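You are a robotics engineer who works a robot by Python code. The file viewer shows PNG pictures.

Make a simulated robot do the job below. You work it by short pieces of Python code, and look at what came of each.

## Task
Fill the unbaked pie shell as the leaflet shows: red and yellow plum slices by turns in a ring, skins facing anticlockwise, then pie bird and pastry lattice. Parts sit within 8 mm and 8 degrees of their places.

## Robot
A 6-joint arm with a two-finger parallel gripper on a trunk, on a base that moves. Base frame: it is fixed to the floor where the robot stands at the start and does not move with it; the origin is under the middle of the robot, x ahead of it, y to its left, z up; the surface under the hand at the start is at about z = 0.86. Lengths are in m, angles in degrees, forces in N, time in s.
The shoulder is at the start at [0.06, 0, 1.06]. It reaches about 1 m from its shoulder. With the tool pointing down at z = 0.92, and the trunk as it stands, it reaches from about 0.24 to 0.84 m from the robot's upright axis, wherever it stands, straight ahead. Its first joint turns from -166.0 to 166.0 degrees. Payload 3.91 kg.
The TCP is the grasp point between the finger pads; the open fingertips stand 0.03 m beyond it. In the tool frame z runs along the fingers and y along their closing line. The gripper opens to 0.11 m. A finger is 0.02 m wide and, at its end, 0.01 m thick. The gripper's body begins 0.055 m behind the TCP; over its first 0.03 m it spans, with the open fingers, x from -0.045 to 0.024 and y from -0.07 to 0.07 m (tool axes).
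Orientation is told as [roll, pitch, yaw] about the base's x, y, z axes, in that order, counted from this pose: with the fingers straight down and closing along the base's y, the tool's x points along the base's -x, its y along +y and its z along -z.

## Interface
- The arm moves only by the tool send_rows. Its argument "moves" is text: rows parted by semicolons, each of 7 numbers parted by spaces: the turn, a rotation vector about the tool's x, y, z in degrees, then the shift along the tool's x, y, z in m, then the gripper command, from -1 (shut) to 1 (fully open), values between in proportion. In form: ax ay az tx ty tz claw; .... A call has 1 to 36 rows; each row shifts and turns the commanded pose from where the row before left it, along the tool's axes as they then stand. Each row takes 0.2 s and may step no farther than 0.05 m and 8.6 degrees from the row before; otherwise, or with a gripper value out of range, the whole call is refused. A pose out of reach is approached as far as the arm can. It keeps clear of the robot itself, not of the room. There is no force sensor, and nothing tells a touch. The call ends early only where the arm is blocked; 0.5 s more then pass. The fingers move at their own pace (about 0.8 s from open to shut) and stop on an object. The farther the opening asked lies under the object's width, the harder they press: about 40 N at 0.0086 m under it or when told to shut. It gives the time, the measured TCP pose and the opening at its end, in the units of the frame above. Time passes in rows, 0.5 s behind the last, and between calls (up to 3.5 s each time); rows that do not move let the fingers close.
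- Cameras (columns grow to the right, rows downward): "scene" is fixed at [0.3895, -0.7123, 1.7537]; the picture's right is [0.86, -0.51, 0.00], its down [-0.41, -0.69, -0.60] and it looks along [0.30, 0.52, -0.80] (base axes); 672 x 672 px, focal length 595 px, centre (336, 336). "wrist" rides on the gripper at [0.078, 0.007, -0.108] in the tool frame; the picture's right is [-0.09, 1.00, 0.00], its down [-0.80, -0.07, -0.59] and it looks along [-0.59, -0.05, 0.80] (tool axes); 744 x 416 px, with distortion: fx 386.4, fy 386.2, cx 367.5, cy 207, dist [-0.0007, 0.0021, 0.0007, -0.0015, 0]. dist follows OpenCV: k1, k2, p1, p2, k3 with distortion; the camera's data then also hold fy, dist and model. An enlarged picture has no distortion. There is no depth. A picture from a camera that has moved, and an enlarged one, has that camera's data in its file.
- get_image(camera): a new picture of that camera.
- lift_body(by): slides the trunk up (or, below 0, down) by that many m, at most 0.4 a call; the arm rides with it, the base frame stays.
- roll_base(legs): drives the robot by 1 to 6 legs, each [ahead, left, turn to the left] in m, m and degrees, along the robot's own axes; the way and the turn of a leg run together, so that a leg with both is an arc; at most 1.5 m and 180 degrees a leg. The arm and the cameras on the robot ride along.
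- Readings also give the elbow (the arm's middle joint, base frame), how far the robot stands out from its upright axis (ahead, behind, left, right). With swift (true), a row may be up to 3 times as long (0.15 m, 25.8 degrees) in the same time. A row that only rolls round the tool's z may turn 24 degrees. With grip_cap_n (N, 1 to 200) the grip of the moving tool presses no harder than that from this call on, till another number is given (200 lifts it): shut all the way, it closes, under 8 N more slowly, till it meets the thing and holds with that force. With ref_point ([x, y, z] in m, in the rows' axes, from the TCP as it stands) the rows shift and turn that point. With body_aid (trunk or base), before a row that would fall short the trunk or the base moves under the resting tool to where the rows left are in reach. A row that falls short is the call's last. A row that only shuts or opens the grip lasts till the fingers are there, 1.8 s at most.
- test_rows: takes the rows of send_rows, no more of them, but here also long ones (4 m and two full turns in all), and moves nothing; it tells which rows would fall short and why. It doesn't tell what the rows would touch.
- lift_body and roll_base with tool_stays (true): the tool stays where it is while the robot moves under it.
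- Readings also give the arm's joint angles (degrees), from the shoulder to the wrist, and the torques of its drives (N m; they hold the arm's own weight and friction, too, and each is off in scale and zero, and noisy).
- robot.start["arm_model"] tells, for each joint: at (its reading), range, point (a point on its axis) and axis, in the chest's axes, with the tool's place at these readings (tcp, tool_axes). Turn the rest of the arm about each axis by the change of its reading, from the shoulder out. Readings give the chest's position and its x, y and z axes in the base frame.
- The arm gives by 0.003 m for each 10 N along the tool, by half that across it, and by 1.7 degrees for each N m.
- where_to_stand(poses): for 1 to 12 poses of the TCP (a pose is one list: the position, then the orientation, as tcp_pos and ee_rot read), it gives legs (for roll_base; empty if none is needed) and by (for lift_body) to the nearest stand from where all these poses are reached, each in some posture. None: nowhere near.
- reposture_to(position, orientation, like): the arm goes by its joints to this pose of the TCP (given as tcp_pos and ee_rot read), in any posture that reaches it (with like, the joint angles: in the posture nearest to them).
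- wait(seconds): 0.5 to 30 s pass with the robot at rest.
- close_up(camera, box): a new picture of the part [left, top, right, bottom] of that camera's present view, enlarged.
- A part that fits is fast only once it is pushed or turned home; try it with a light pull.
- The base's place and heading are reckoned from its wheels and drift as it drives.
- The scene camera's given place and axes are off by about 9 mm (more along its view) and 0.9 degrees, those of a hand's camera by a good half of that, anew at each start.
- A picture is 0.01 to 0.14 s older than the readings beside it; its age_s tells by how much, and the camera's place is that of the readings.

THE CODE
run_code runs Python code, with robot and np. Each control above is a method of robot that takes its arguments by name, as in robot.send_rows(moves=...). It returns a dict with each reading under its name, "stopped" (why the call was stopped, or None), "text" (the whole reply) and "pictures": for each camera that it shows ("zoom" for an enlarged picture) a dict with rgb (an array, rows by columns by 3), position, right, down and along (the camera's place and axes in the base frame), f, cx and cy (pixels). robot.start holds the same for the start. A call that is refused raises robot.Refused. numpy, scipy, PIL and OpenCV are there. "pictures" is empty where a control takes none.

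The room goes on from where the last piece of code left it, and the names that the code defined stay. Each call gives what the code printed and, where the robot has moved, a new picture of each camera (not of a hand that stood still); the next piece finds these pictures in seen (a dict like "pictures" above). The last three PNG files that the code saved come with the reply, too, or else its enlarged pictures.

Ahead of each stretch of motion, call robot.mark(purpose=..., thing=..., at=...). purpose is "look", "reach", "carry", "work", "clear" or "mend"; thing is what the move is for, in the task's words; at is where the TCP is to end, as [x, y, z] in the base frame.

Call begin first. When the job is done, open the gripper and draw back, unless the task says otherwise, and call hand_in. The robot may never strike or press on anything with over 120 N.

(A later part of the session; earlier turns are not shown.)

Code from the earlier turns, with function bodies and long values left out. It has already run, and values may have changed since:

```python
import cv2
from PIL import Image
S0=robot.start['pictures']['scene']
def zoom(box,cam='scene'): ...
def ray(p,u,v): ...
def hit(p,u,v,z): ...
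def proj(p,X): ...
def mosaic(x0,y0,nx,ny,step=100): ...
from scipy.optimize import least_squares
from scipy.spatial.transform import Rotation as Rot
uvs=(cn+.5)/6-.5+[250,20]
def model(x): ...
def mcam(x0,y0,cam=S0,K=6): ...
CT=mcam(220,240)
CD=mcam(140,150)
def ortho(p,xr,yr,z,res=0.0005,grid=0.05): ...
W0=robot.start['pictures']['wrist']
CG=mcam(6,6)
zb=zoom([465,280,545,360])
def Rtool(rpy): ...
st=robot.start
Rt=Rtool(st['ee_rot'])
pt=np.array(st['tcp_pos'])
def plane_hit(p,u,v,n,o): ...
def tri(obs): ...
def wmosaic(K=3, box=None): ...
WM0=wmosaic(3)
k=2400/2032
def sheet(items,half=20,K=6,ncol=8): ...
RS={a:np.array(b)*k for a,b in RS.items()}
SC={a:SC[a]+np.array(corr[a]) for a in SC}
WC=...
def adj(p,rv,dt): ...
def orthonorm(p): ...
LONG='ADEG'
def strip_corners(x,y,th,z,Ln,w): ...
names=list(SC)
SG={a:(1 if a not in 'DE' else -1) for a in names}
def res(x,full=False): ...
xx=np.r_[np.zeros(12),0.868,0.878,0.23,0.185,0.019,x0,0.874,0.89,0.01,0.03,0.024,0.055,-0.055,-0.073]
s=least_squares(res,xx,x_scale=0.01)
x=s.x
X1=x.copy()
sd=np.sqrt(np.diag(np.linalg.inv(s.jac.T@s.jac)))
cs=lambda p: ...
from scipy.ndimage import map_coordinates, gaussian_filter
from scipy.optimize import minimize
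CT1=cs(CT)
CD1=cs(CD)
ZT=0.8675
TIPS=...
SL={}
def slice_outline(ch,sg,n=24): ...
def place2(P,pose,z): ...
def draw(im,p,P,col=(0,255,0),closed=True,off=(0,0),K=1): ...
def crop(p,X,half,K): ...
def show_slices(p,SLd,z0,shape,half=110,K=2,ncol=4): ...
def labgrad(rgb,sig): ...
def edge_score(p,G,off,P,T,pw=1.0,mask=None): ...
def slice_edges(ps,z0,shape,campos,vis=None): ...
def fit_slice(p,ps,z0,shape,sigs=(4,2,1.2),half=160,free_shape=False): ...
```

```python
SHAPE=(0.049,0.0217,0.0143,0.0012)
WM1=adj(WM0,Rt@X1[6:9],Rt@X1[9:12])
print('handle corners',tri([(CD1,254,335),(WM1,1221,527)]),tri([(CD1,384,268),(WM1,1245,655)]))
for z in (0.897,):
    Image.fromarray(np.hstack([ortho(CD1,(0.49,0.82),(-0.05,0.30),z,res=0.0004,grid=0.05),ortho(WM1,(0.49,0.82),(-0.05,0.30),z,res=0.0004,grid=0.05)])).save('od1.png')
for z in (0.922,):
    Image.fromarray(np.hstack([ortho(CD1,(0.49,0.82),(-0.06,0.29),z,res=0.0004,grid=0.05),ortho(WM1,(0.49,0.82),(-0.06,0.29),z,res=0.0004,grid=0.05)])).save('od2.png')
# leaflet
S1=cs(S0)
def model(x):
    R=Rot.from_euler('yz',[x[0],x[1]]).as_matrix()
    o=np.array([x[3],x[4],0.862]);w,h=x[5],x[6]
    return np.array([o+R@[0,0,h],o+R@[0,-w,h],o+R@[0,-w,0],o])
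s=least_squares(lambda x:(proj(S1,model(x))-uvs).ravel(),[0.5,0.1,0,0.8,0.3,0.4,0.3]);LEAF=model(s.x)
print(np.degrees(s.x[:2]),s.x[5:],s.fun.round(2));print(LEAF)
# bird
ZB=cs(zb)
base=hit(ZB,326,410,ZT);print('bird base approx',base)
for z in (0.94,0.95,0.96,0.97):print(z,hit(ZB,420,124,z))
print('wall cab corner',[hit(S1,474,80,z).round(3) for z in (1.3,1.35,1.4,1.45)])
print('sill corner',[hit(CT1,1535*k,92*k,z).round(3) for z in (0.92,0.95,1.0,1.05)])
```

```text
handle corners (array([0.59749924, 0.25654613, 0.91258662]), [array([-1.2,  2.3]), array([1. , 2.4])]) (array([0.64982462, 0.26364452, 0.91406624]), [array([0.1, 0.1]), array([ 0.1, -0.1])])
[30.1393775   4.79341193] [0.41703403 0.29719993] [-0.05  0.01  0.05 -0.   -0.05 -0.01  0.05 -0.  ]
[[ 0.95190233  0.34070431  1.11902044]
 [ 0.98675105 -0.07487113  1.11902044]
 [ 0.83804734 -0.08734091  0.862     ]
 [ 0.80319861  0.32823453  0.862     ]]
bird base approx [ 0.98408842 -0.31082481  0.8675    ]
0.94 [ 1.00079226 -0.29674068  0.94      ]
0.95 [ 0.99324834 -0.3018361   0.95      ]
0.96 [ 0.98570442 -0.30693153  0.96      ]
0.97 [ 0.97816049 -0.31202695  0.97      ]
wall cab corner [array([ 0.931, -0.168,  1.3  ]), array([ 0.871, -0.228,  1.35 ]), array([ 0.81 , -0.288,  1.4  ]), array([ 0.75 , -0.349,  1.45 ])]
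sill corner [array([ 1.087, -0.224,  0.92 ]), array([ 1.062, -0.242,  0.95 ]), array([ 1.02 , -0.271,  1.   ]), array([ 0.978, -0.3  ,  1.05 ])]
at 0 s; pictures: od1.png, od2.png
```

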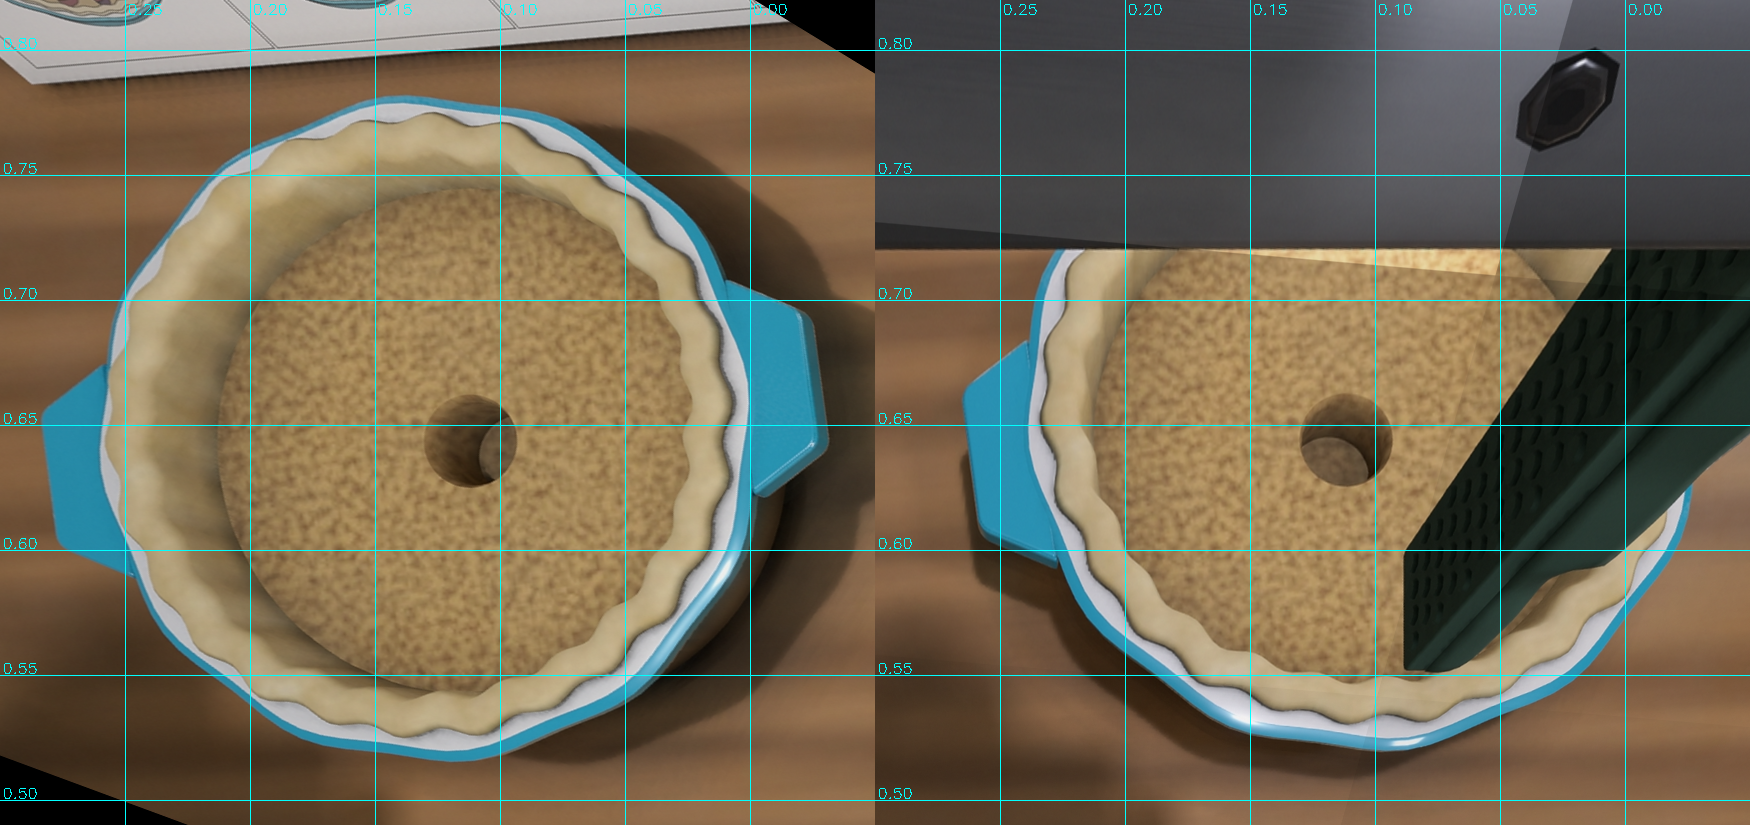

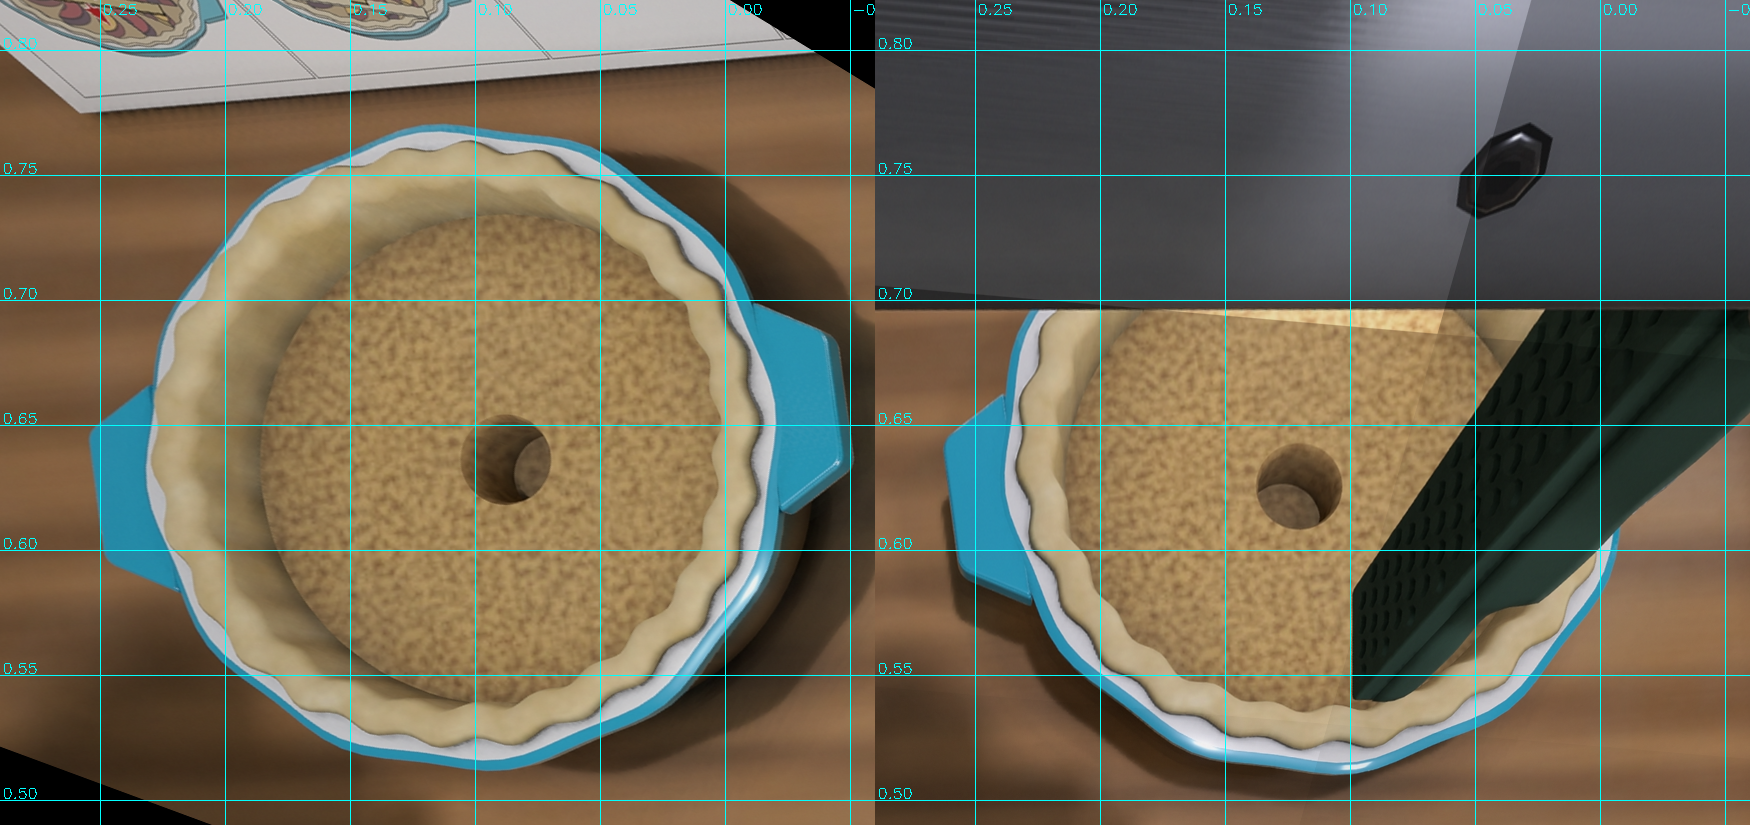

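```python
ang=np.radians(4.8);nw=np.array([np.cos(ang),np.sin(ang),0])
e1=hit(CT1,1220*k,3*k,0.862);e2=hit(CT1,2030*k,680*k,0.862);print('counter back edge',e1,e2,e1@nw,e2@nw)
print('sill back top',plane_hit(CT1,1655*k,15*k,nw,e1),'sill under',plane_hit(CT1,1590*k,205*k,nw,e1))
zs=plane_hit(CT1,1655*k,15*k,nw,e1)[2]
print('sill front',hit(CT1,1535*k,92*k,zs),hit(CT1,2030*k,475*k,zs),hit(CT1,2030*k,475*k,zs)@nw)
pc=plane_hit(S1,604,20,nw,e1);print('cab',pc,hit(S1,474,80,pc[2]))
f1=hit(CT1,0,850*k,0.862);f2=hit(CT1,675*k,1818*k,0.862);print('front edge',f1,f2,f1@nw,f2@nw)
am=robot.start['arm_model']
AX=np.array(am['axis']);PT=np.array(am['point']);Q0=np.array(am['at']);RNG=np.array(am['range'])
def fk(q):
    R=np.eye(3);t=np.zeros(3);pts=[]
    for i in range(7):
        if i==2: pts.append(None);continue
        pts.append(R@PT[i]+t)
        a=AX[i]/np.linalg.norm(AX[i]);Ri=Rot.from_rotvec(a*np.radians(q[i]-Q0[i])).as_matrix()
        t=t+R@(PT[i]-Ri@PT[i]);R=R@Ri
    return R@np.array(am['tcp'])+t,R@np.array(am['tool_axes']).T,pts
def ik(p,R,base,q0=None,zc=1.061):
    Rb=Rot.from_euler('z',base[2],degrees=True).as_matrix()
    pl=Rb.T@(np.array(p)-[base[0],base[1],zc]);Rl=Rb.T@R
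    idx=[0,1,3,4,5,6]
    if q0 is None:
        az=np.degrees(np.arctan2(pl[1],pl[0]-.06));yaw=np.degrees(np.arctan2(-Rl[1,0],-Rl[0,0]))
        q0=np.array([-az-7,45,0,60,0,75,((az+7-yaw+180)%360)-180])
    def f(x):
        q=np.zeros(7);q[idx]=x;a,b,_=fk(q)
        return np.r_[(a-pl)*10,Rot.from_matrix(b@Rl.T).as_rotvec()]
    s=least_squares(f,np.array(q0)[idx]);q=np.zeros(7);q[idx]=s.x
    return q,np.abs(s.fun).max()
for base in [(0.16,-0.33,0),(0.16,-0.38,0),(0.16,-0.42,0),(0.15,-0.38,0)]:
    print(base)
    for p,yw in [((0.982,-0.497,0.899),-94),((0.982,-0.497,0.98),-94),((0.984,-0.311,1.0),0),((0.72,0.135,1.0),30),((0.64,0.19,1.0),90),((0.56,-0.38,0.9),50)]:
        q,e=ik(p,Rtool([0,0,yw]),base);print('  ',p,q.round(0),round(e,4))
print(robot.where_to_stand(poses=[[0.982,-0.497,0.899,0,0,-94],[0.984,-0.311,1.0,0,0,0],[0.72,0.135,1.0,0,0,30],[0.56,-0.38,0.9,0,0,50]]))
```

```text
counter back edge [ 1.06025042 -0.0855666   0.862     ] [ 1.09528142 -0.48795572  0.862     ] 1.0493719445439624 1.0506090272123183
sill back top [ 1.07550673 -0.26724911  1.00364886] sill under [ 1.07579528 -0.27068543  0.9088498 ]
sill front [ 1.01685157 -0.2729772   1.00364886] [ 1.03787616 -0.47121357  1.00364886] 0.994806046891042
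cab [ 1.07246113 -0.23098006  1.36839537] [ 0.84857036 -0.25015859  1.36839537]
front edge [ 0.47118714 -0.18366496  0.862     ] [ 0.50266944 -0.55587236  0.862     ] 0.45416593631167357 0.45439230278310366
(0.16, -0.33, 0)
   (0.982, -0.497, 0.899) [ 8. 83.  0. 10. -0. 88. 87.] 0.0
   (0.982, -0.497, 0.98) [ 7. 80.  0.  3. -0. 98. 86.] 0.0
   (0.984, -0.311, 1.0) [-6. 74.  0. 12. -0. 94.  6.] 0.0
   (0.72, 0.135, 1.0) [-48.  58.   0.  44.   0.  78.  18.] 0.0
   (0.64, 0.19, 1.0) [-57.  56.   0.  48.   0.  76. -33.] 0.0
   (0.56, -0.38, 0.9) [ -3.  35.   0. 116.  -0.  29. -47.] 0.0
(0.16, -0.38, 0)
   (0.982, -0.497, 0.899) [ 4. 80.  0. 15. -0. 85. 90.] 0.0
   (0.982, -0.497, 0.98) [ 4. 76.  0. 10. -0. 94. 90.] 0.0
   (0.984, -0.311, 1.0) [-10.  75.   0.  10.  -0.  95.  10.] 0.0
   (0.72, 0.135, 1.0) [-51.  64.   0.  33.   0.  83.  21.] 0.0
   (0.64, 0.19, 1.0) [-59.  62.   0.  36.   0.  82. -31.] 0.0
   (0.56, -0.38, 0.9) [-11.  35.   0. 116.  -0.  29. -39.] 0.0
(0.16, -0.42, 0)
   (0.982, -0.497, 0.899) [ 1. 79.  0. 18. -0. 83. 93.] 0.0
   (0.982, -0.497, 0.98) [ 1. 75.  0. 13. -0. 92. 93.] 0.0
   (0.984, -0.311, 1.0) [-13.  76.   0.   7.  -0.  97.  13.] 0.0
   (0.72, 0.135, 1.0) [-53.  70.   0.  21.   0.  90.  23.] 0.0
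   (0.64, 0.19, 1.0) [-60.  68.   0.  24.   0.  88. -30.] 0.0
   (0.56, -0.38, 0.9) [-18.  35.   0. 116.  -0.  29. -32.] 0.0
(0.15, -0.38, 0)
   (0.982, -0.497, 0.899) [ 4. 83.  0.  9. -0. 88. 90.] 0.0
   (0.982, -0.497, 0.98) [ 4. 80.  0.  2. -0. 98. 90.] 0.0
   (0.984, -0.311, 1.0) [-10.  79.   0.   2.  -0.  99.  10.] 0.0
   (0.72, 0.135, 1.0) [-50.  65.   0.  30.   0.  85.  20.] 0.0
   (0.64, 0.19, 1.0) [-58.  63.   0.  34.   0.  83. -32.] 0.0
   (0.56, -0.38, 0.9) [-11.  35.   0. 115.  -0.  30. -39.] 0.0
{'stopped': None, 'text': 'legs: None\nby: None', 'legs': None, 'by': None, 'pictures': {}}
at 0 s; pictures: scene, wrist
```

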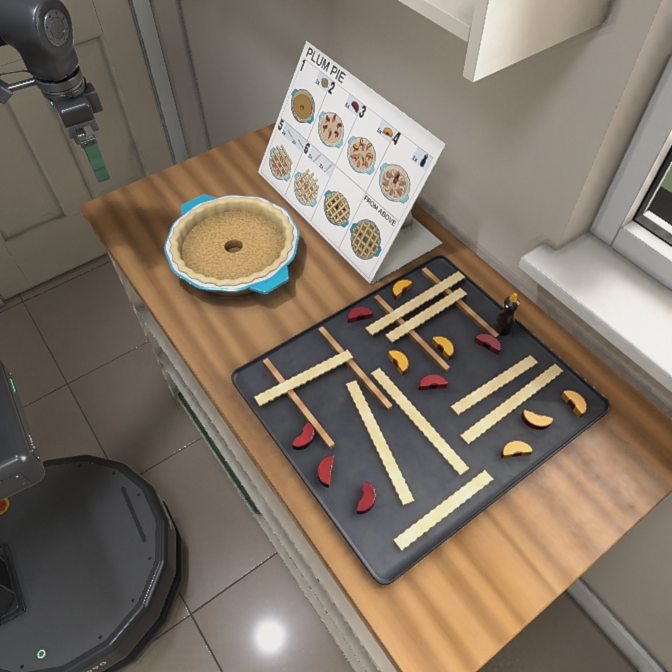

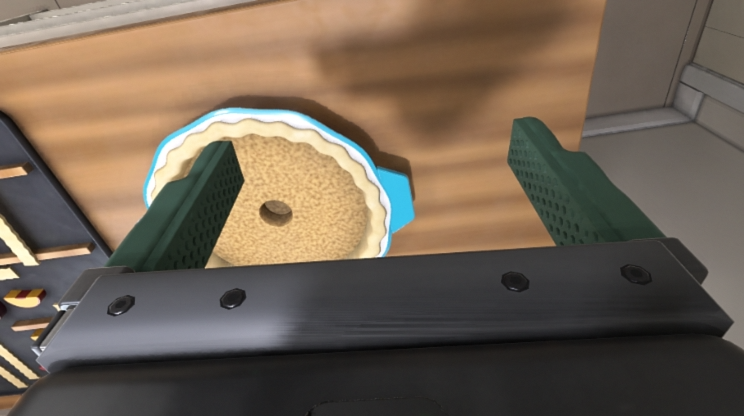

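```python
MS=mosaic(466,150,2,3)
CS=mcam(466,150);CS['rgb']=MS;CS1=cs(CS)
Image.fromarray(MS).save('sill.png')
```

```text
{'position': array([ 0.3895, -0.7123,  1.7537]), 'right': array([ 0.8615, -0.5078,  0.    ]), 'down': array([-0.406 , -0.6888, -0.6006]), 'along': array([ 0.305 ,  0.5174, -0.7996]), 'f': 3568.2, 'cx': -744.0, 'cy': 1152.0, 'age_s': 0.03} (672, 672, 3)
at 0 s; pictures: sill.png
```

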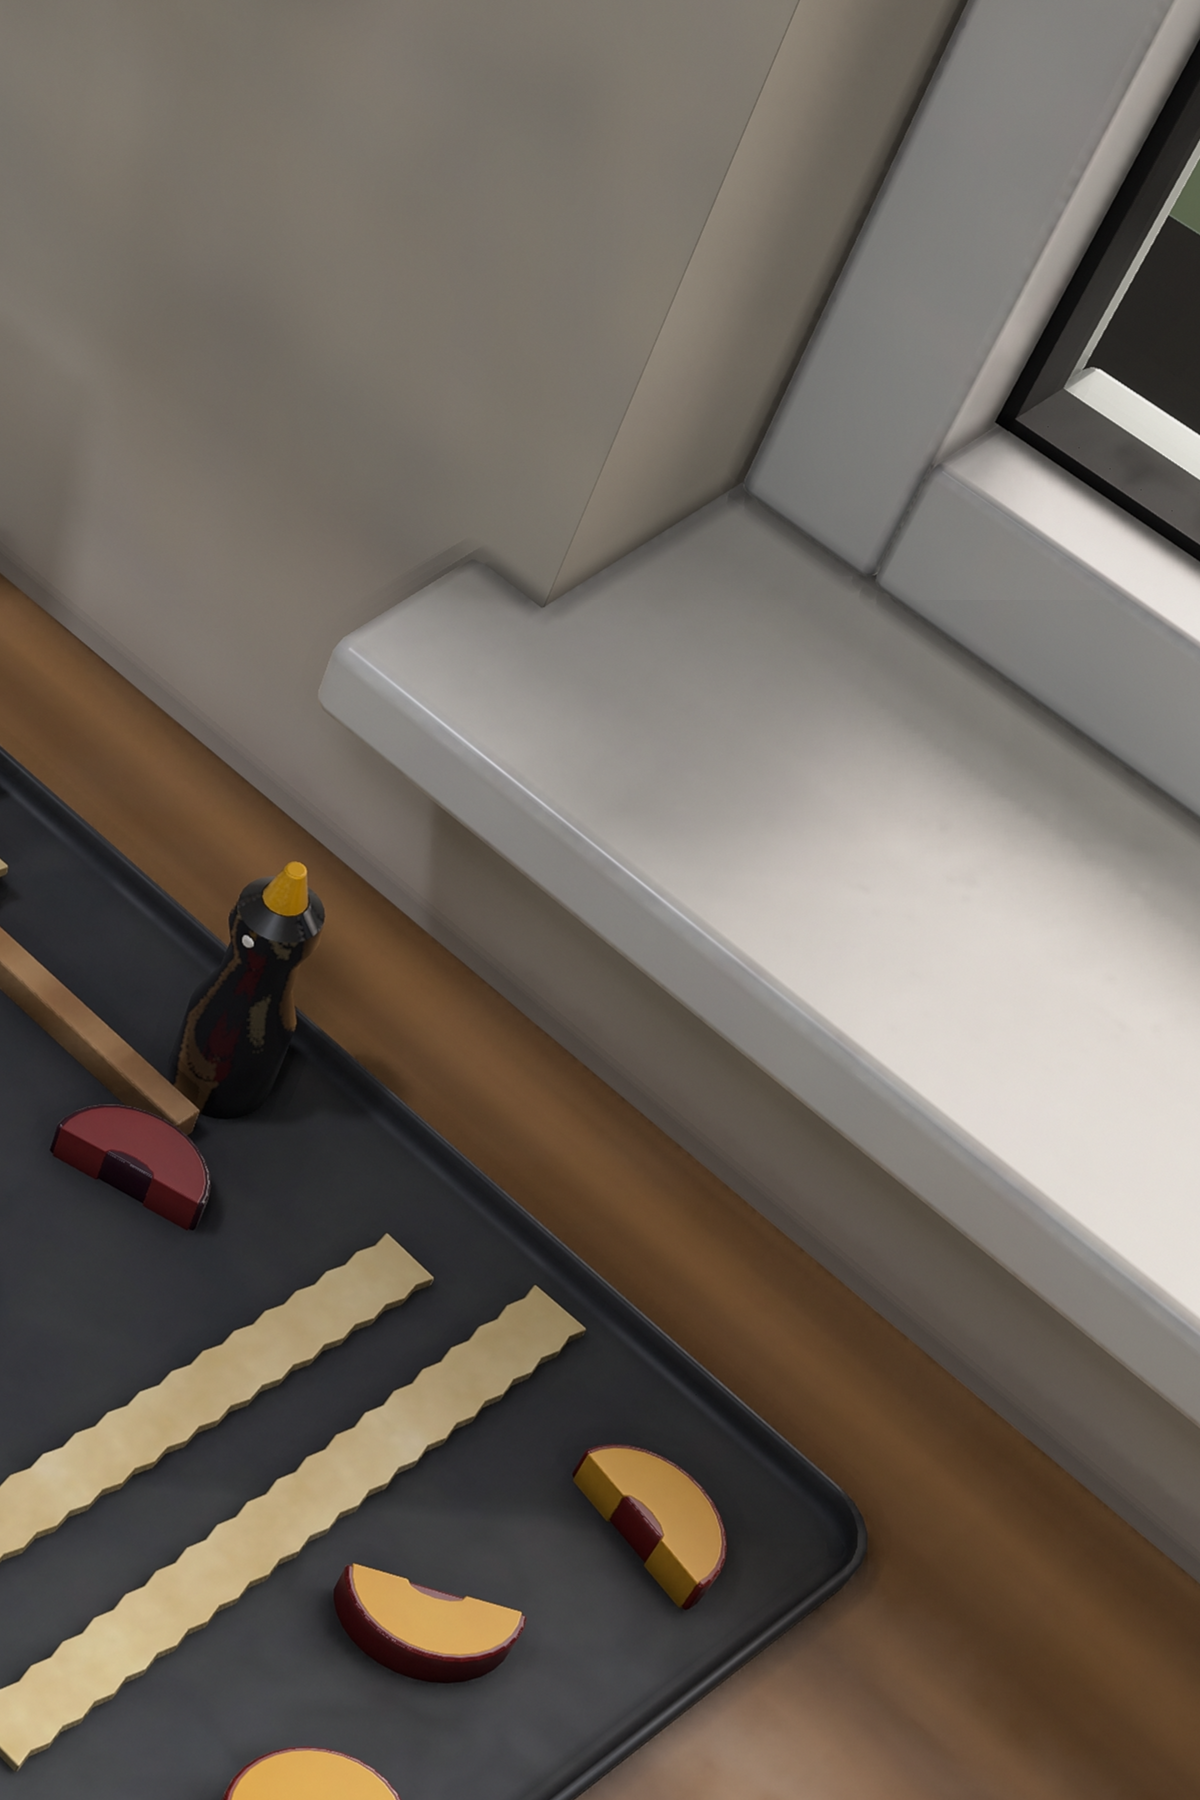

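```python
robot.mark(purpose='reach',thing='red plum slice',at=[0.634,-0.132,1.129])
r=robot.roll_base(legs=[[0.168,-0.36,0]])
print(r['text'])
```

```text
t: 2.6
tcp_pos: [0.636, -0.1252, 1.1291]
ee_rot: [0.0, 0.1, 0.4]
gripper_width: 0.1097
joint angles: [-37.4, 23.4, 0.0, 81.3, 0.0, 75.3, 37.4]
joint torques: [1.74, -13.31, -1.51, -9.87, -0.9, 0.15, -0.01]
elbow: [0.3335, -0.2814, 1.4749]
trunk travel left (down, up): [-0.475, 0.065]
robot x, y, heading: [0.1707, -0.3563, 0.3]
stands out: [0.516, 0.28, 0.333, 0.28]
chest position: [0.1729, -0.3564, 1.061]
chest axes: [[1.0, 0.0065, -0.0004], [-0.0065, 1.0, -0.0013], [0.0004, 0.0013, 1.0]]
at 3 s; pictures: scene, wrist
```

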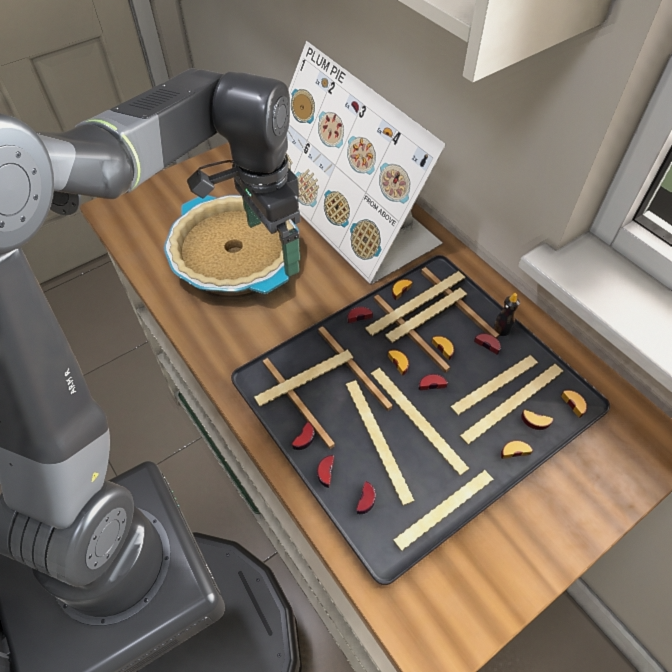

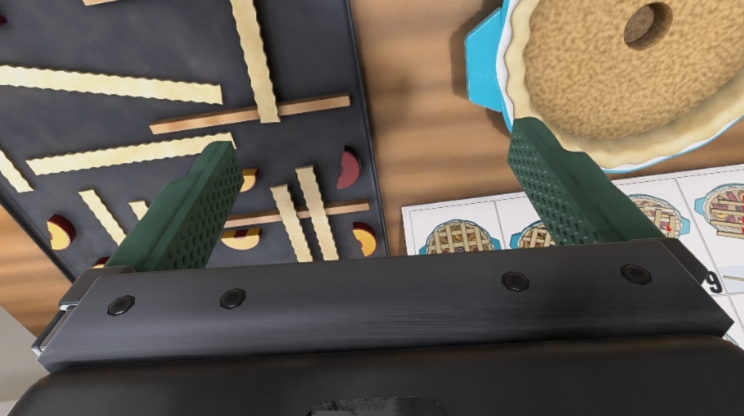

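```python
RD=r
WMb=wmosaic(3);Image.fromarray(WMb['rgb']).save('wm1.png')
import io,contextlib
def smosaic(x0,y0,nx,ny):
    with contextlib.redirect_stdout(io.StringIO()): m=mosaic(x0,y0,nx,ny)
    c=mcam(x0,y0);c['rgb']=m;return c
CG2=smosaic(150,90,2,2);Image.fromarray(CG2['rgb']).save('grip2.png')
print({a:b for a,b in WMb.items() if a!='rgb'})
print(robot.test_rows(moves='0 0 30 0.1 0 0 1'))
```

```text
{'position': array([ 0.5593, -0.118 ,  1.2379]), 'right': array([ 0.0807,  0.9967, -0.0024]), 'down': array([ 0.8015, -0.0635,  0.5947]), 'along': array([ 0.5926, -0.0499, -0.8039]), 'f': 1159.1999999999998, 'cx': 1103.5, 'cy': 622.0}
{'stopped': None, 'text': 'every row is in reach', 'every row is in reach': '', 'pictures': {}}
at 3 s; pictures: scene, wrist, grip2.png
```

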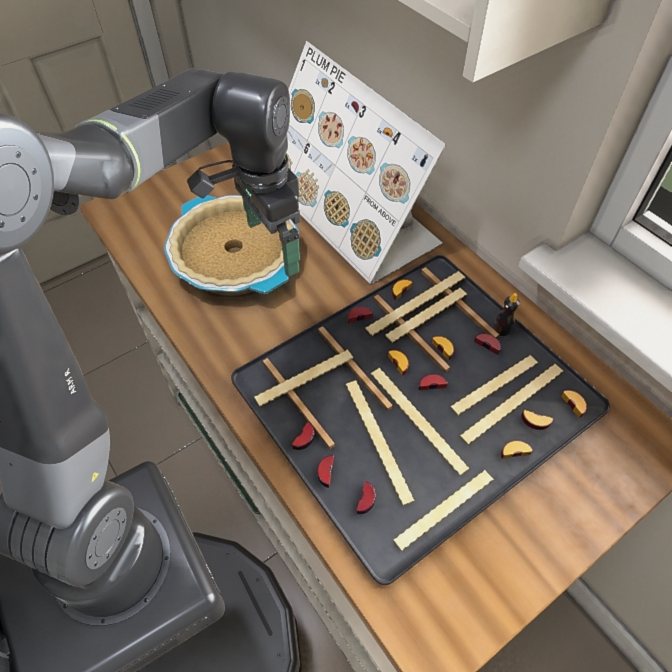

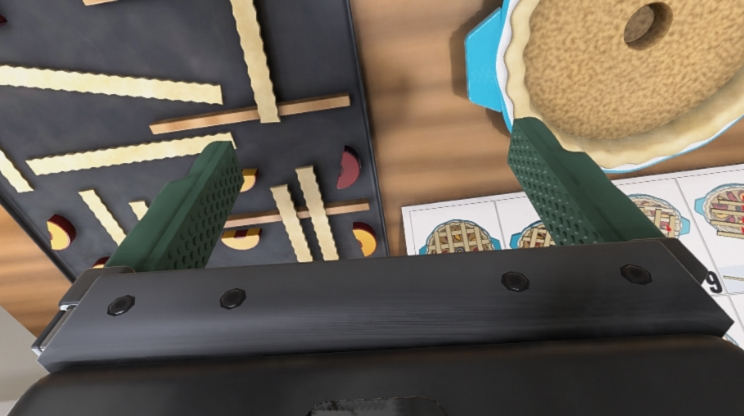

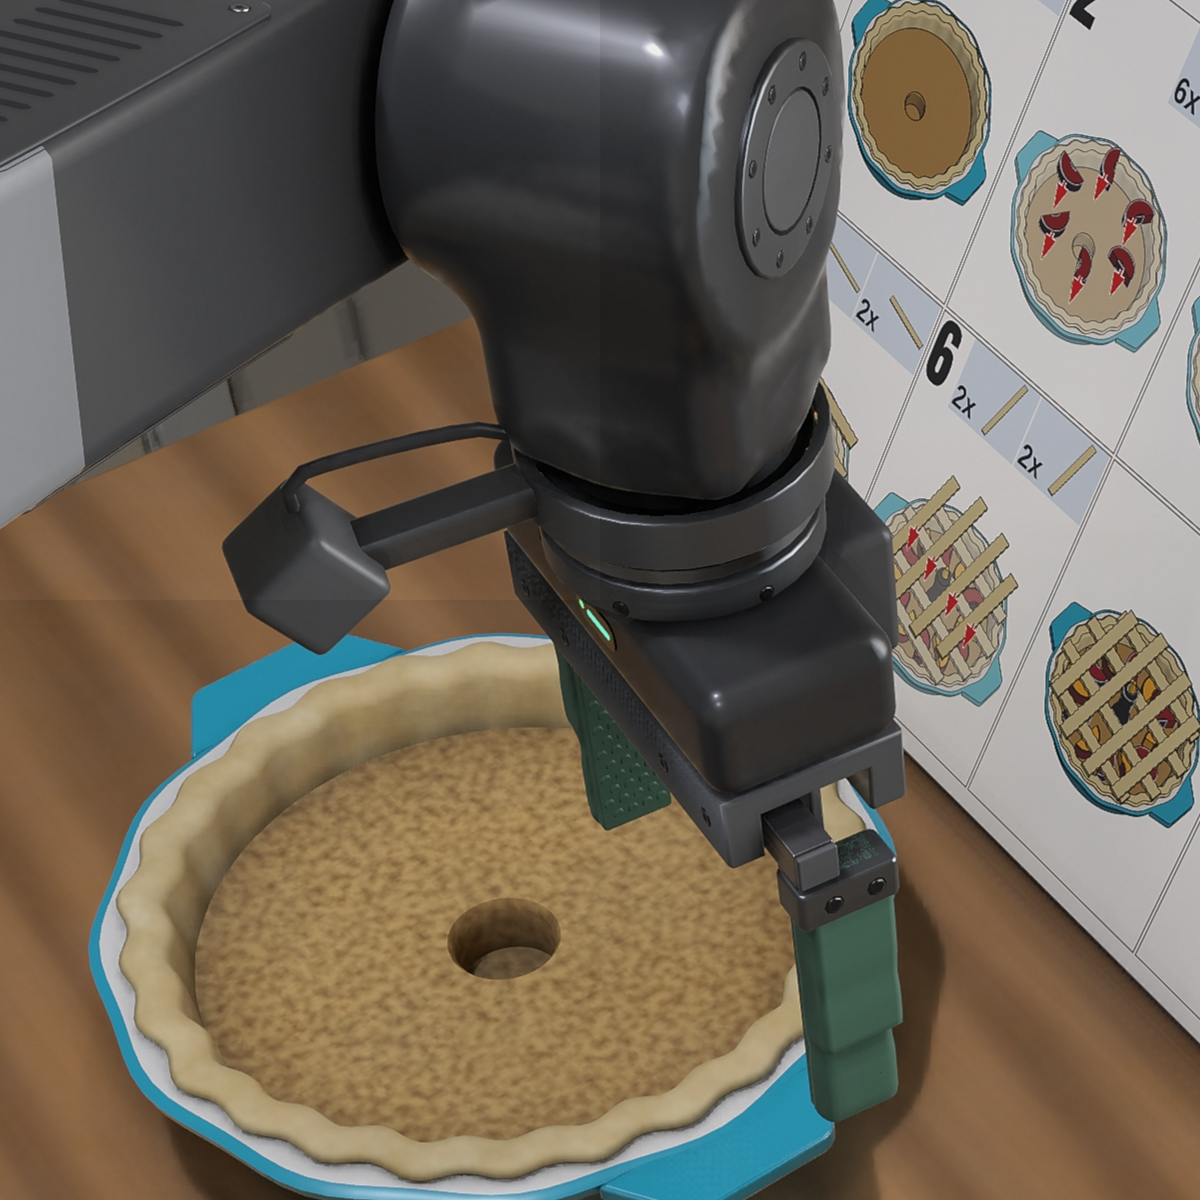

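View /workdir/runs/start0/wm1.png

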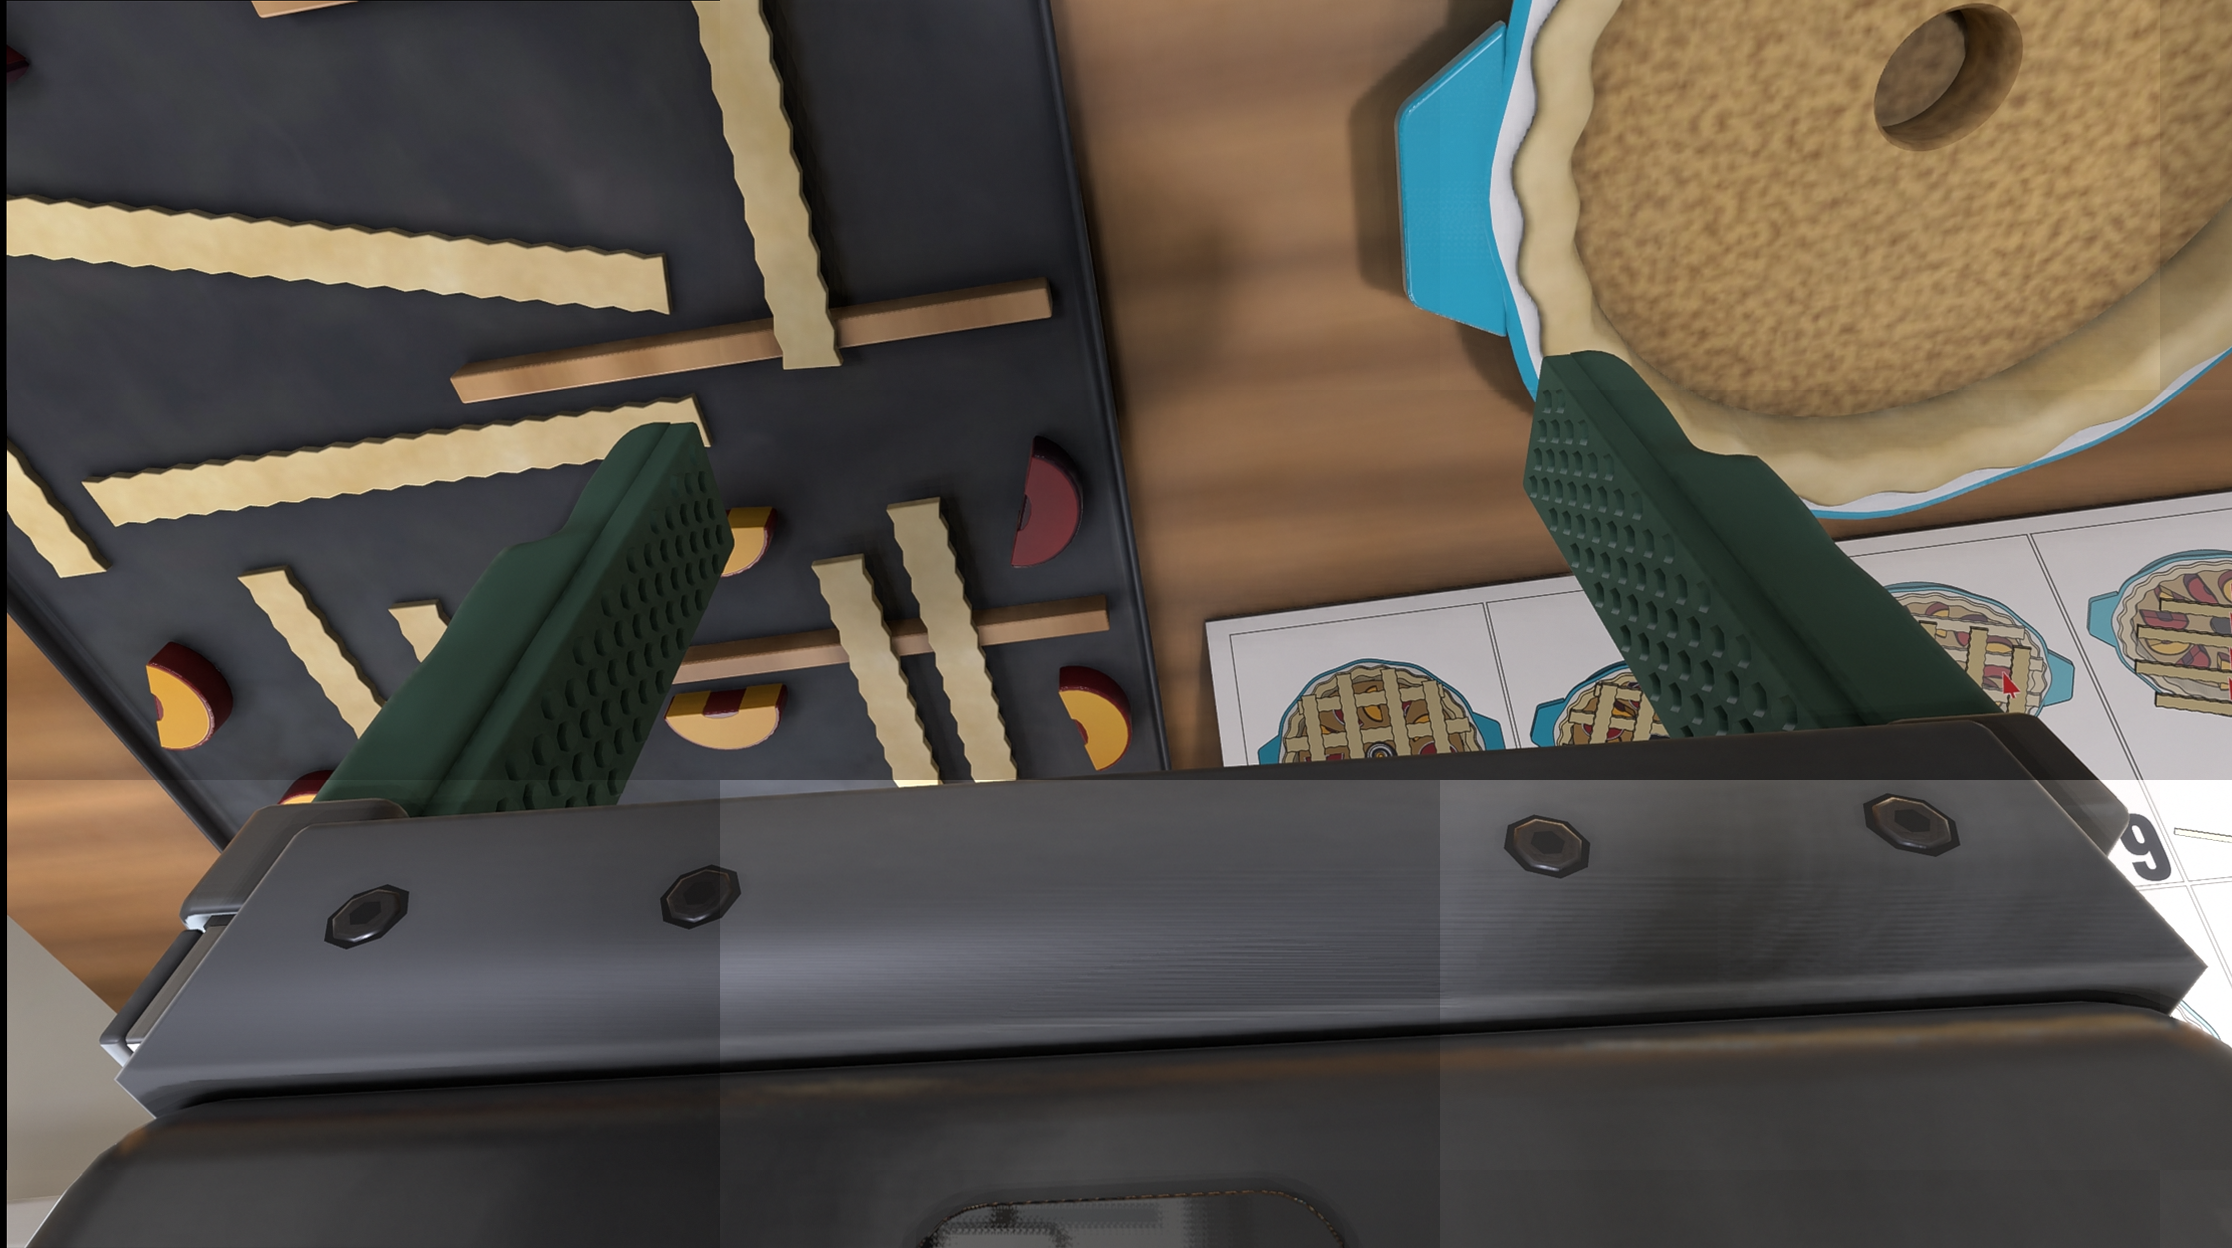

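```python
CAMT=np.array([0.078,0.007,-0.108])
def camR(p): return np.array([p['right'],p['down'],p['along']]).T
# nominal mount, from readings
def pose_of(r): return np.array(r['tcp_pos']),Rtool(r['ee_rot'])
for rr,w in ((st,W0),(RD,WMb)):
    p_,R_=pose_of(rr);print(R_.T@(w['position']-p_),(R_.T@camR(w)).T.round(4).tolist())
VIEWS=[dict(cam=WM0,R=Rt,p=pt,obs=[],old=True),dict(cam=WMb,R=pose_of(RD)[1],p=pose_of(RD)[0],obs=[],old=False)]
def sray(p,uv): # ray in nominal scene axes
    return ray(p,uv[0],uv[1])
for a,uv in WC.items():
    if a[0]=='r': VIEWS[0]['obs'].append((sray(CT,RS[a]),'rail',np.array(uv,float),1.))
    else: VIEWS[0]['obs'].append((sray(CT,SC[a[0]][int(a[1])]),'rs' if a[0] in 'ABC' else 'fs',np.array(uv,float),1.))
WC1={'C0':(841,365),'C1':(784,369),'D1':(662,258),'D0':(669,314),'E1':(693,399),'E2':(82,484),'E3':(116,527),'H0':(107,571),'H1':(61,578),'G3':(283,571),'G2':(237,578),'F3':(433,605),'F2':(388,610),'B3':(862,561),'B2':(812,567),'A3':(939,504),'A2':(887,509),'r2f':(1051,316),'r2n':(1047,290)}
Image.fromarray(sheet([(WMb['rgb'],p,a) for a,p in WC1.items()],half=12,K=8)).save('wc.png')
```

```text
[ 0.07708767  0.00713455 -0.1086    ] [[-0.089, 0.996, 0.0009], [-0.8015, -0.0711, -0.5937], [-0.5912, -0.0535, 0.8047]]
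[ 0.07683764  0.00773529 -0.10866606] [[-0.0877, 0.9961, 0.0022], [-0.8, -0.0691, -0.5961], [-0.5936, -0.054, 0.8029]]
at 3 s; pictures: wc.png
```

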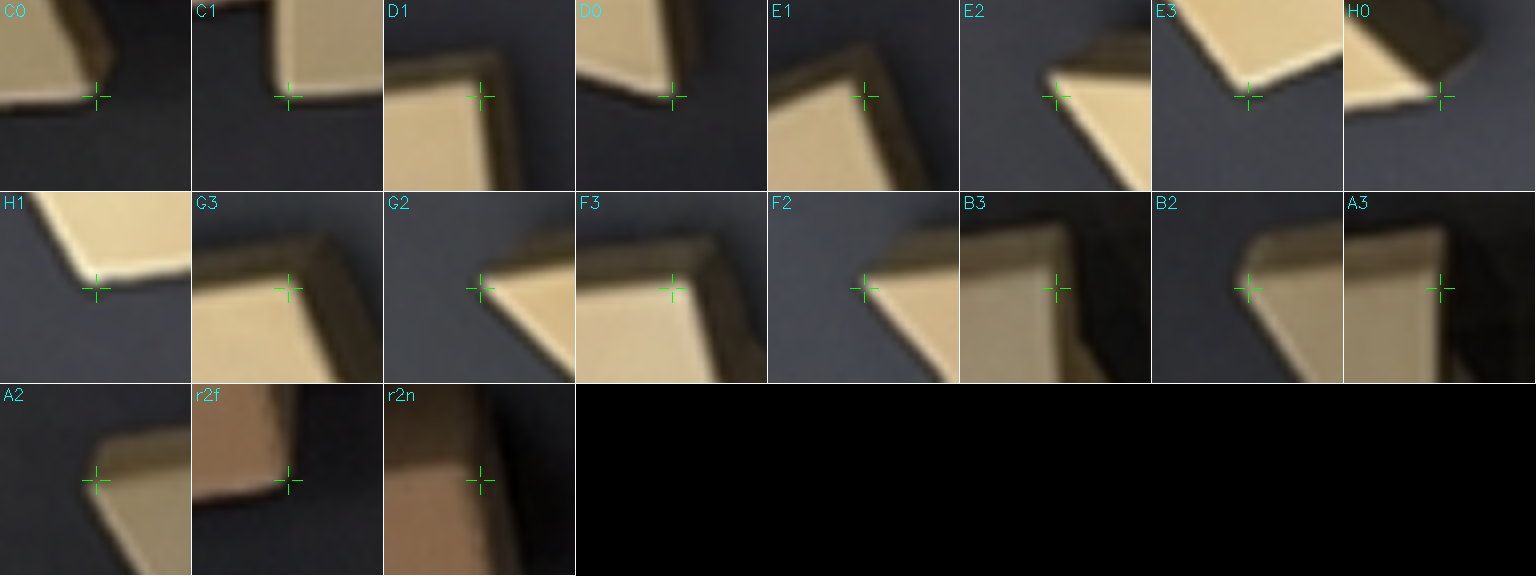

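```python
c1={'C0':(0,.7),'C1':(-1.3,.5),'D1':(-.3,-2),'D0':(-.3,.7),'E1':(-1.5,-2.3),'E2':(-1.7,-3),'E3':(-.3,0),'H0':(0,.2),'H1':(-1,-.3),'G3':(.5,-1.7),'G2':(-.2,-.7),'F3':(1.7,-1.7),'F2':(-.3,-1.5),'B3':(-.3,-3),'B2':(-1.3,-1.3),'A3':(0,-1.7),'A2':(-1.3,0),'r2f':(.2,.5),'r2n':(-1,-2.2)}
for a,uv in WC1.items():
    uv=np.array(uv,float)+c1[a]
    if a[0]=='r': VIEWS[1]['obs'].append((sray(CT,RS[a]),'rail',uv,1.))
    else: VIEWS[1]['obs'].append((sray(CT,SC[a[0]][int(a[1])]),'rs' if a[0] in 'ABC' else 'fs',uv,1.))
CAL=dict(srv=X1[0:3].copy(),sdt=X1[3:6].copy(),wrv=X1[6:9].copy(),wdt=X1[9:12].copy(),z=dict(fs=X1[12],rs=X1[13],rail=X1[41],fill=X1[42],sl=ZT+0.0143))
def cs(p): return adj(p,CAL['srv'],CAL['sdt'])
def cwv(v,own=True):
    c=adj(v['cam'],v['R']@CAL['wrv'],v['R']@CAL['wdt'])
    if own and 'e' in v: c=viewadj(c,v,v['e'])
    return c
def viewadj(c,v,e):
    Rr=Rot.from_rotvec(e[:3]).as_matrix();o=v['p']
    return adj(c,e[:3],o+Rr@(c['position']-o)-c['position']+e[3:])
def hitray(d,z):
    d=Rot.from_rotvec(CAL['srv']).apply(d);o=S0['position']+CAL['sdt']
    return o+d*((z-o[2])/d[...,2])[...,None] if np.ndim(d)>1 else o+d*(z-o[2])/d[2]
def patch(p,c,z,half,res):
    g=(np.arange(-half,half+1))*res
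    Y,X=np.meshgrid(c[1]-g,c[0]-g)
    P=np.stack([X,Y,np.full_like(X,z)],-1)
    if ((P-p['position'])@p['along']).min()<0.02: return None
    uv=proj(p,P);h,w=p['rgb'].shape[:2]
    if uv.min()<8 or uv[...,0].max()>w-3 or uv[...,1].max()>h-3: return None
    return cv2.remap(p['rgb'],uv[...,0].astype(np.float32),uv[...,1].astype(np.float32),cv2.INTER_LINEAR).astype(np.float32).mean(2)
def hp(a): return gaussian_filter(a,1.2)-gaussian_filter(a,7)
def match_fill(v,search=0.012,thr=0.62):
    cw=cwv(v);cd=cs(CD);z=CAL['z']['fill'];c0=hit(cd,564,578,z);res=0.0003;out=[]
    hs=28;hS=hs+int(search/res)
    for dx in np.arange(-0.084,0.085,0.014):
        for dy in np.arange(-0.084,0.085,0.014):
            rr=np.hypot(dx,dy)
            if rr<0.031 or rr>0.088 or (dy+0.25*dx<-0.062): continue
            c=c0+[dx,dy,0]
            a=patch(cd,c,z,hS,res);b=patch(cw,c,z,hs,res)
            if a is None or b is None: continue
            m=cv2.matchTemplate(hp(a),hp(b),cv2.TM_CCOEFF_NORMED)
            i,j=np.unravel_index(m.argmax(),m.shape)
            if m[i,j]<thr or min(i,j)<1 or max(i,j)>m.shape[0]-2: continue
            di=i+0.5*(m[i-1,j]-m[i+1,j])/(m[i-1,j]-2*m[i,j]+m[i+1,j])-(hS-hs)
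            dj=j+0.5*(m[i,j-1]-m[i,j+1])/(m[i,j-1]-2*m[i,j]+m[i,j+1])-(hS-hs)
            Ps=c-[di*res,dj*res,0]
            out.append((sray(CD,proj(cd,Ps)),'fill',proj(cw,c),1.5,c-Ps))
    if out:
        D=np.array([o[4] for o in out]);md=np.median(D,0)
        out=[o for o in out if np.linalg.norm(o[4]-md)<0.002]
        print('fill matches',len(out),'wrist-scene mm',(md*1000).round(2))
    return [o[:4] for o in out]
for v in VIEWS: v['obs']+=match_fill(v)
ZK=['fs','rs','rail','fill','sl']
GRIPOBS=[]  # (cam, toolpose, list of (fn(geom)->tool pt, uv))
def gp(G):
    hw,zt,hb,yb,zb0,zb1,ft=G
    return hw,zt,hb,yb,zb0,zb1,ft
g0=0.0549
WG=[(lambda G:(G[0],-g0,G[1]),(695,422)),(lambda G:(-G[0],-g0,G[1]),(735,542)),(lambda G:(G[0],g0,G[1]),(1542,356)),(lambda G:(-G[0],g0,G[1]),(1523,485)),
    (lambda G:(G[2],-G[3],G[5]),(115,1079)),(lambda G:(G[2],G[3],G[5]),(2206,966)),(lambda G:(G[2],-G[3],G[4]),(300,826)),(lambda G:(G[2],G[3],G[4]),(1978,722))]
SG0=[(lambda G:(G[0],-g0-G[6],G[1]),(556,1064)),(lambda G:(-G[0],-g0-G[6],G[1]),(628,1038)),(lambda G:(G[2],-G[3],G[4]),(393,800)),(lambda G:(-G[2],-G[3],G[4]),(562,746)),(lambda G:(G[2],-G[3],G[5]),(362,735)),(lambda G:(-G[2],-G[3],G[5]),(540,678))]
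SG1=[(lambda G:(G[0],-g0-G[6],G[1]),(828,1124)),(lambda G:(-G[0],-g0-G[6],G[1]),(899,1095)),(lambda G:(G[2],-G[3],G[4]),(732,868)),(lambda G:(-G[2],-G[3],G[4]),(906,794)),(lambda G:(G[2],-G[3],G[5]),(722,803)),(lambda G:(-G[2],-G[3],G[5]),(901,730)),(lambda G:(G[0],g0,G[1]),(606,831)),(lambda G:(-G[0],g0,G[1]),(671,803))]
VIEWS[0]['sg']=(CG,SG0);VIEWS[1]['sg']=(CG2,SG1)
GEOM=np.array([0.0096,0.03,0.0226,0.054,-0.055,-0.073,0.007]);STP=np.r_[X1[14:17],X1[17:41]]
def solve(verbose=True):
    global GEOM,STP
    n=len(VIEWS)
    for v in VIEWS:
        v.setdefault('e',np.zeros(6))
        o=v['obs'];v['A']=(np.array([a[0] for a in o]),np.array([ZK.index(a[1]) for a in o]),np.array([a[2] for a in o]),np.array([a[3] for a in o]))
    def unpack(x):
        CAL['srv'],CAL['sdt'],CAL['wrv'],CAL['wdt']=x[0:3],x[3:6],x[6:9],x[9:12]
        CAL['z']=dict(zip(ZK,x[12:17]))
        for i,v in enumerate(VIEWS): v['e']=x[51+6*i:57+6*i]
    def f(x,full=False):
        unpack(x);G=x[17:24];sp=x[24:51];r=[];ct=cs(CT);rv=[]
        for i,a in enumerate(names):
            C=strip_corners(*sp[3+3*i:6+3*i],x[13] if a in 'ABC' else x[12],sp[0] if a in LONG else sp[1],sp[2]*SG[a])
            r.append((proj(ct,C)-SC[a]).ravel()/0.7)
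        for v in VIEWS:
            D,zi,uv,sg=v['A'];e=v['e']
            if len(D):
                q=((proj(cwv(v),hitray(D,x[12:17][zi]))-uv)/sg[:,None]).ravel();r.append(q);rv.append(np.sqrt((q**2).mean()))
            if 'sg' in v:
                Re=Rot.from_rotvec(e[:3]).as_matrix()
                P=np.array([v['p']+e[3:]+Re@v['R']@np.array(fn(G)) for fn,_ in v['sg'][1]])
                r.append((proj(cs(v['sg'][0]),P)-np.array([u for _,u in v['sg'][1]])).ravel()/4)
            r.append(e/(np.array([.002,.002,.01,.008,.008,.0007]) if v.get('old') else np.array([.0015,.0015,.0015,.0005,.0005,.0005])))
        cw=cwv(VIEWS[0],False);v=VIEWS[0]
        r.append((proj(cw,np.array([v['p']+v['R']@np.array(fn(G)) for fn,_ in WG]))-np.array([u for _,u in WG])).ravel()/5)
        r+=[x[0:3]/np.radians(.9),x[3:6]/0.01,x[6:9]/np.radians(.5),x[9:12]/0.005,[(G[0]-0.01)/0.001,(G[1]-0.03)/0.001,(G[4]+0.055)/0.002,(G[6]-.007)/.002,(x[13]-x[14]-0.0037)/0.001,(x[16]-x[12]-0.0106)/0.0007]]
        if full:return rv
        return np.concatenate(r)
    x0=np.r_[CAL['srv'],CAL['sdt'],CAL['wrv'],CAL['wdt'],[CAL['z'][a] for a in ZK],GEOM,STP,np.concatenate([v['e'] for v in VIEWS])]
    s=least_squares(f,x0,x_scale=0.001,loss='soft_l1',f_scale=2.)
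    rv=f(s.x,True);x=s.x;GEOM=x[17:24];STP=x[24:51]
    sd=np.sqrt(np.diag(np.linalg.inv(s.jac.T@s.jac)))
    if verbose:
        print('cost',round(s.cost,1),'rms',np.round(rv,2))
        print('scene',np.degrees(x[:3]).round(2),(x[3:6]*1e3).round(1),'wrist',np.degrees(x[6:9]).round(2),(x[9:12]*1e3).round(1),'sd',(sd[9:12]*1e3).round(1))
        print({a:round(b,4) for a,b in CAL['z'].items()},'sd',sd[12:17].round(4),'geom',GEOM.round(4),'strip',STP[:3].round(4))
        print('hole',hit(cs(CD),564,578,CAL['z']['fill']).round(4))
        for v in VIEWS[-4:]: print('  e',np.degrees(v['e'][:3]).round(2),(v['e'][3:]*1e3).round(1))
solve()
```

```text
fill matches 73 wrist-scene mm [ 0.56 -0.43  0.  ]
fill matches 47 wrist-scene mm [ 4.92 -7.72  0.  ]
cost 25.7 rms [0.16 0.33]
scene [-0.78  0.93 -0.8 ] [ 4.1 -2.7 -7.6] wrist [-0.38 -0.13 -0.42] [-2.4 -3.8 -0.2] sd [0.5 0.3 1.1]
{'fs': np.float64(0.8722), 'rs': np.float64(0.8839), 'rail': np.float64(0.8795), 'fill': np.float64(0.8976), 'sl': np.float64(0.8828)} sd [0.0022 0.0021 0.0022 0.002  0.0023] geom [ 0.0096  0.0299  0.0224  0.0541 -0.0547 -0.0731  0.0083] strip [0.2276 0.1823 0.0191]
hole [0.6478 0.1036 0.8976]
  e [-0.02 -0.07 -0.01] [ 4.1 -7.8  0.2]
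  e [0.03 0.06 0.  ] [-0.   0.  -0.1]
at 3 s; pictures: none, as the robot has not moved
```

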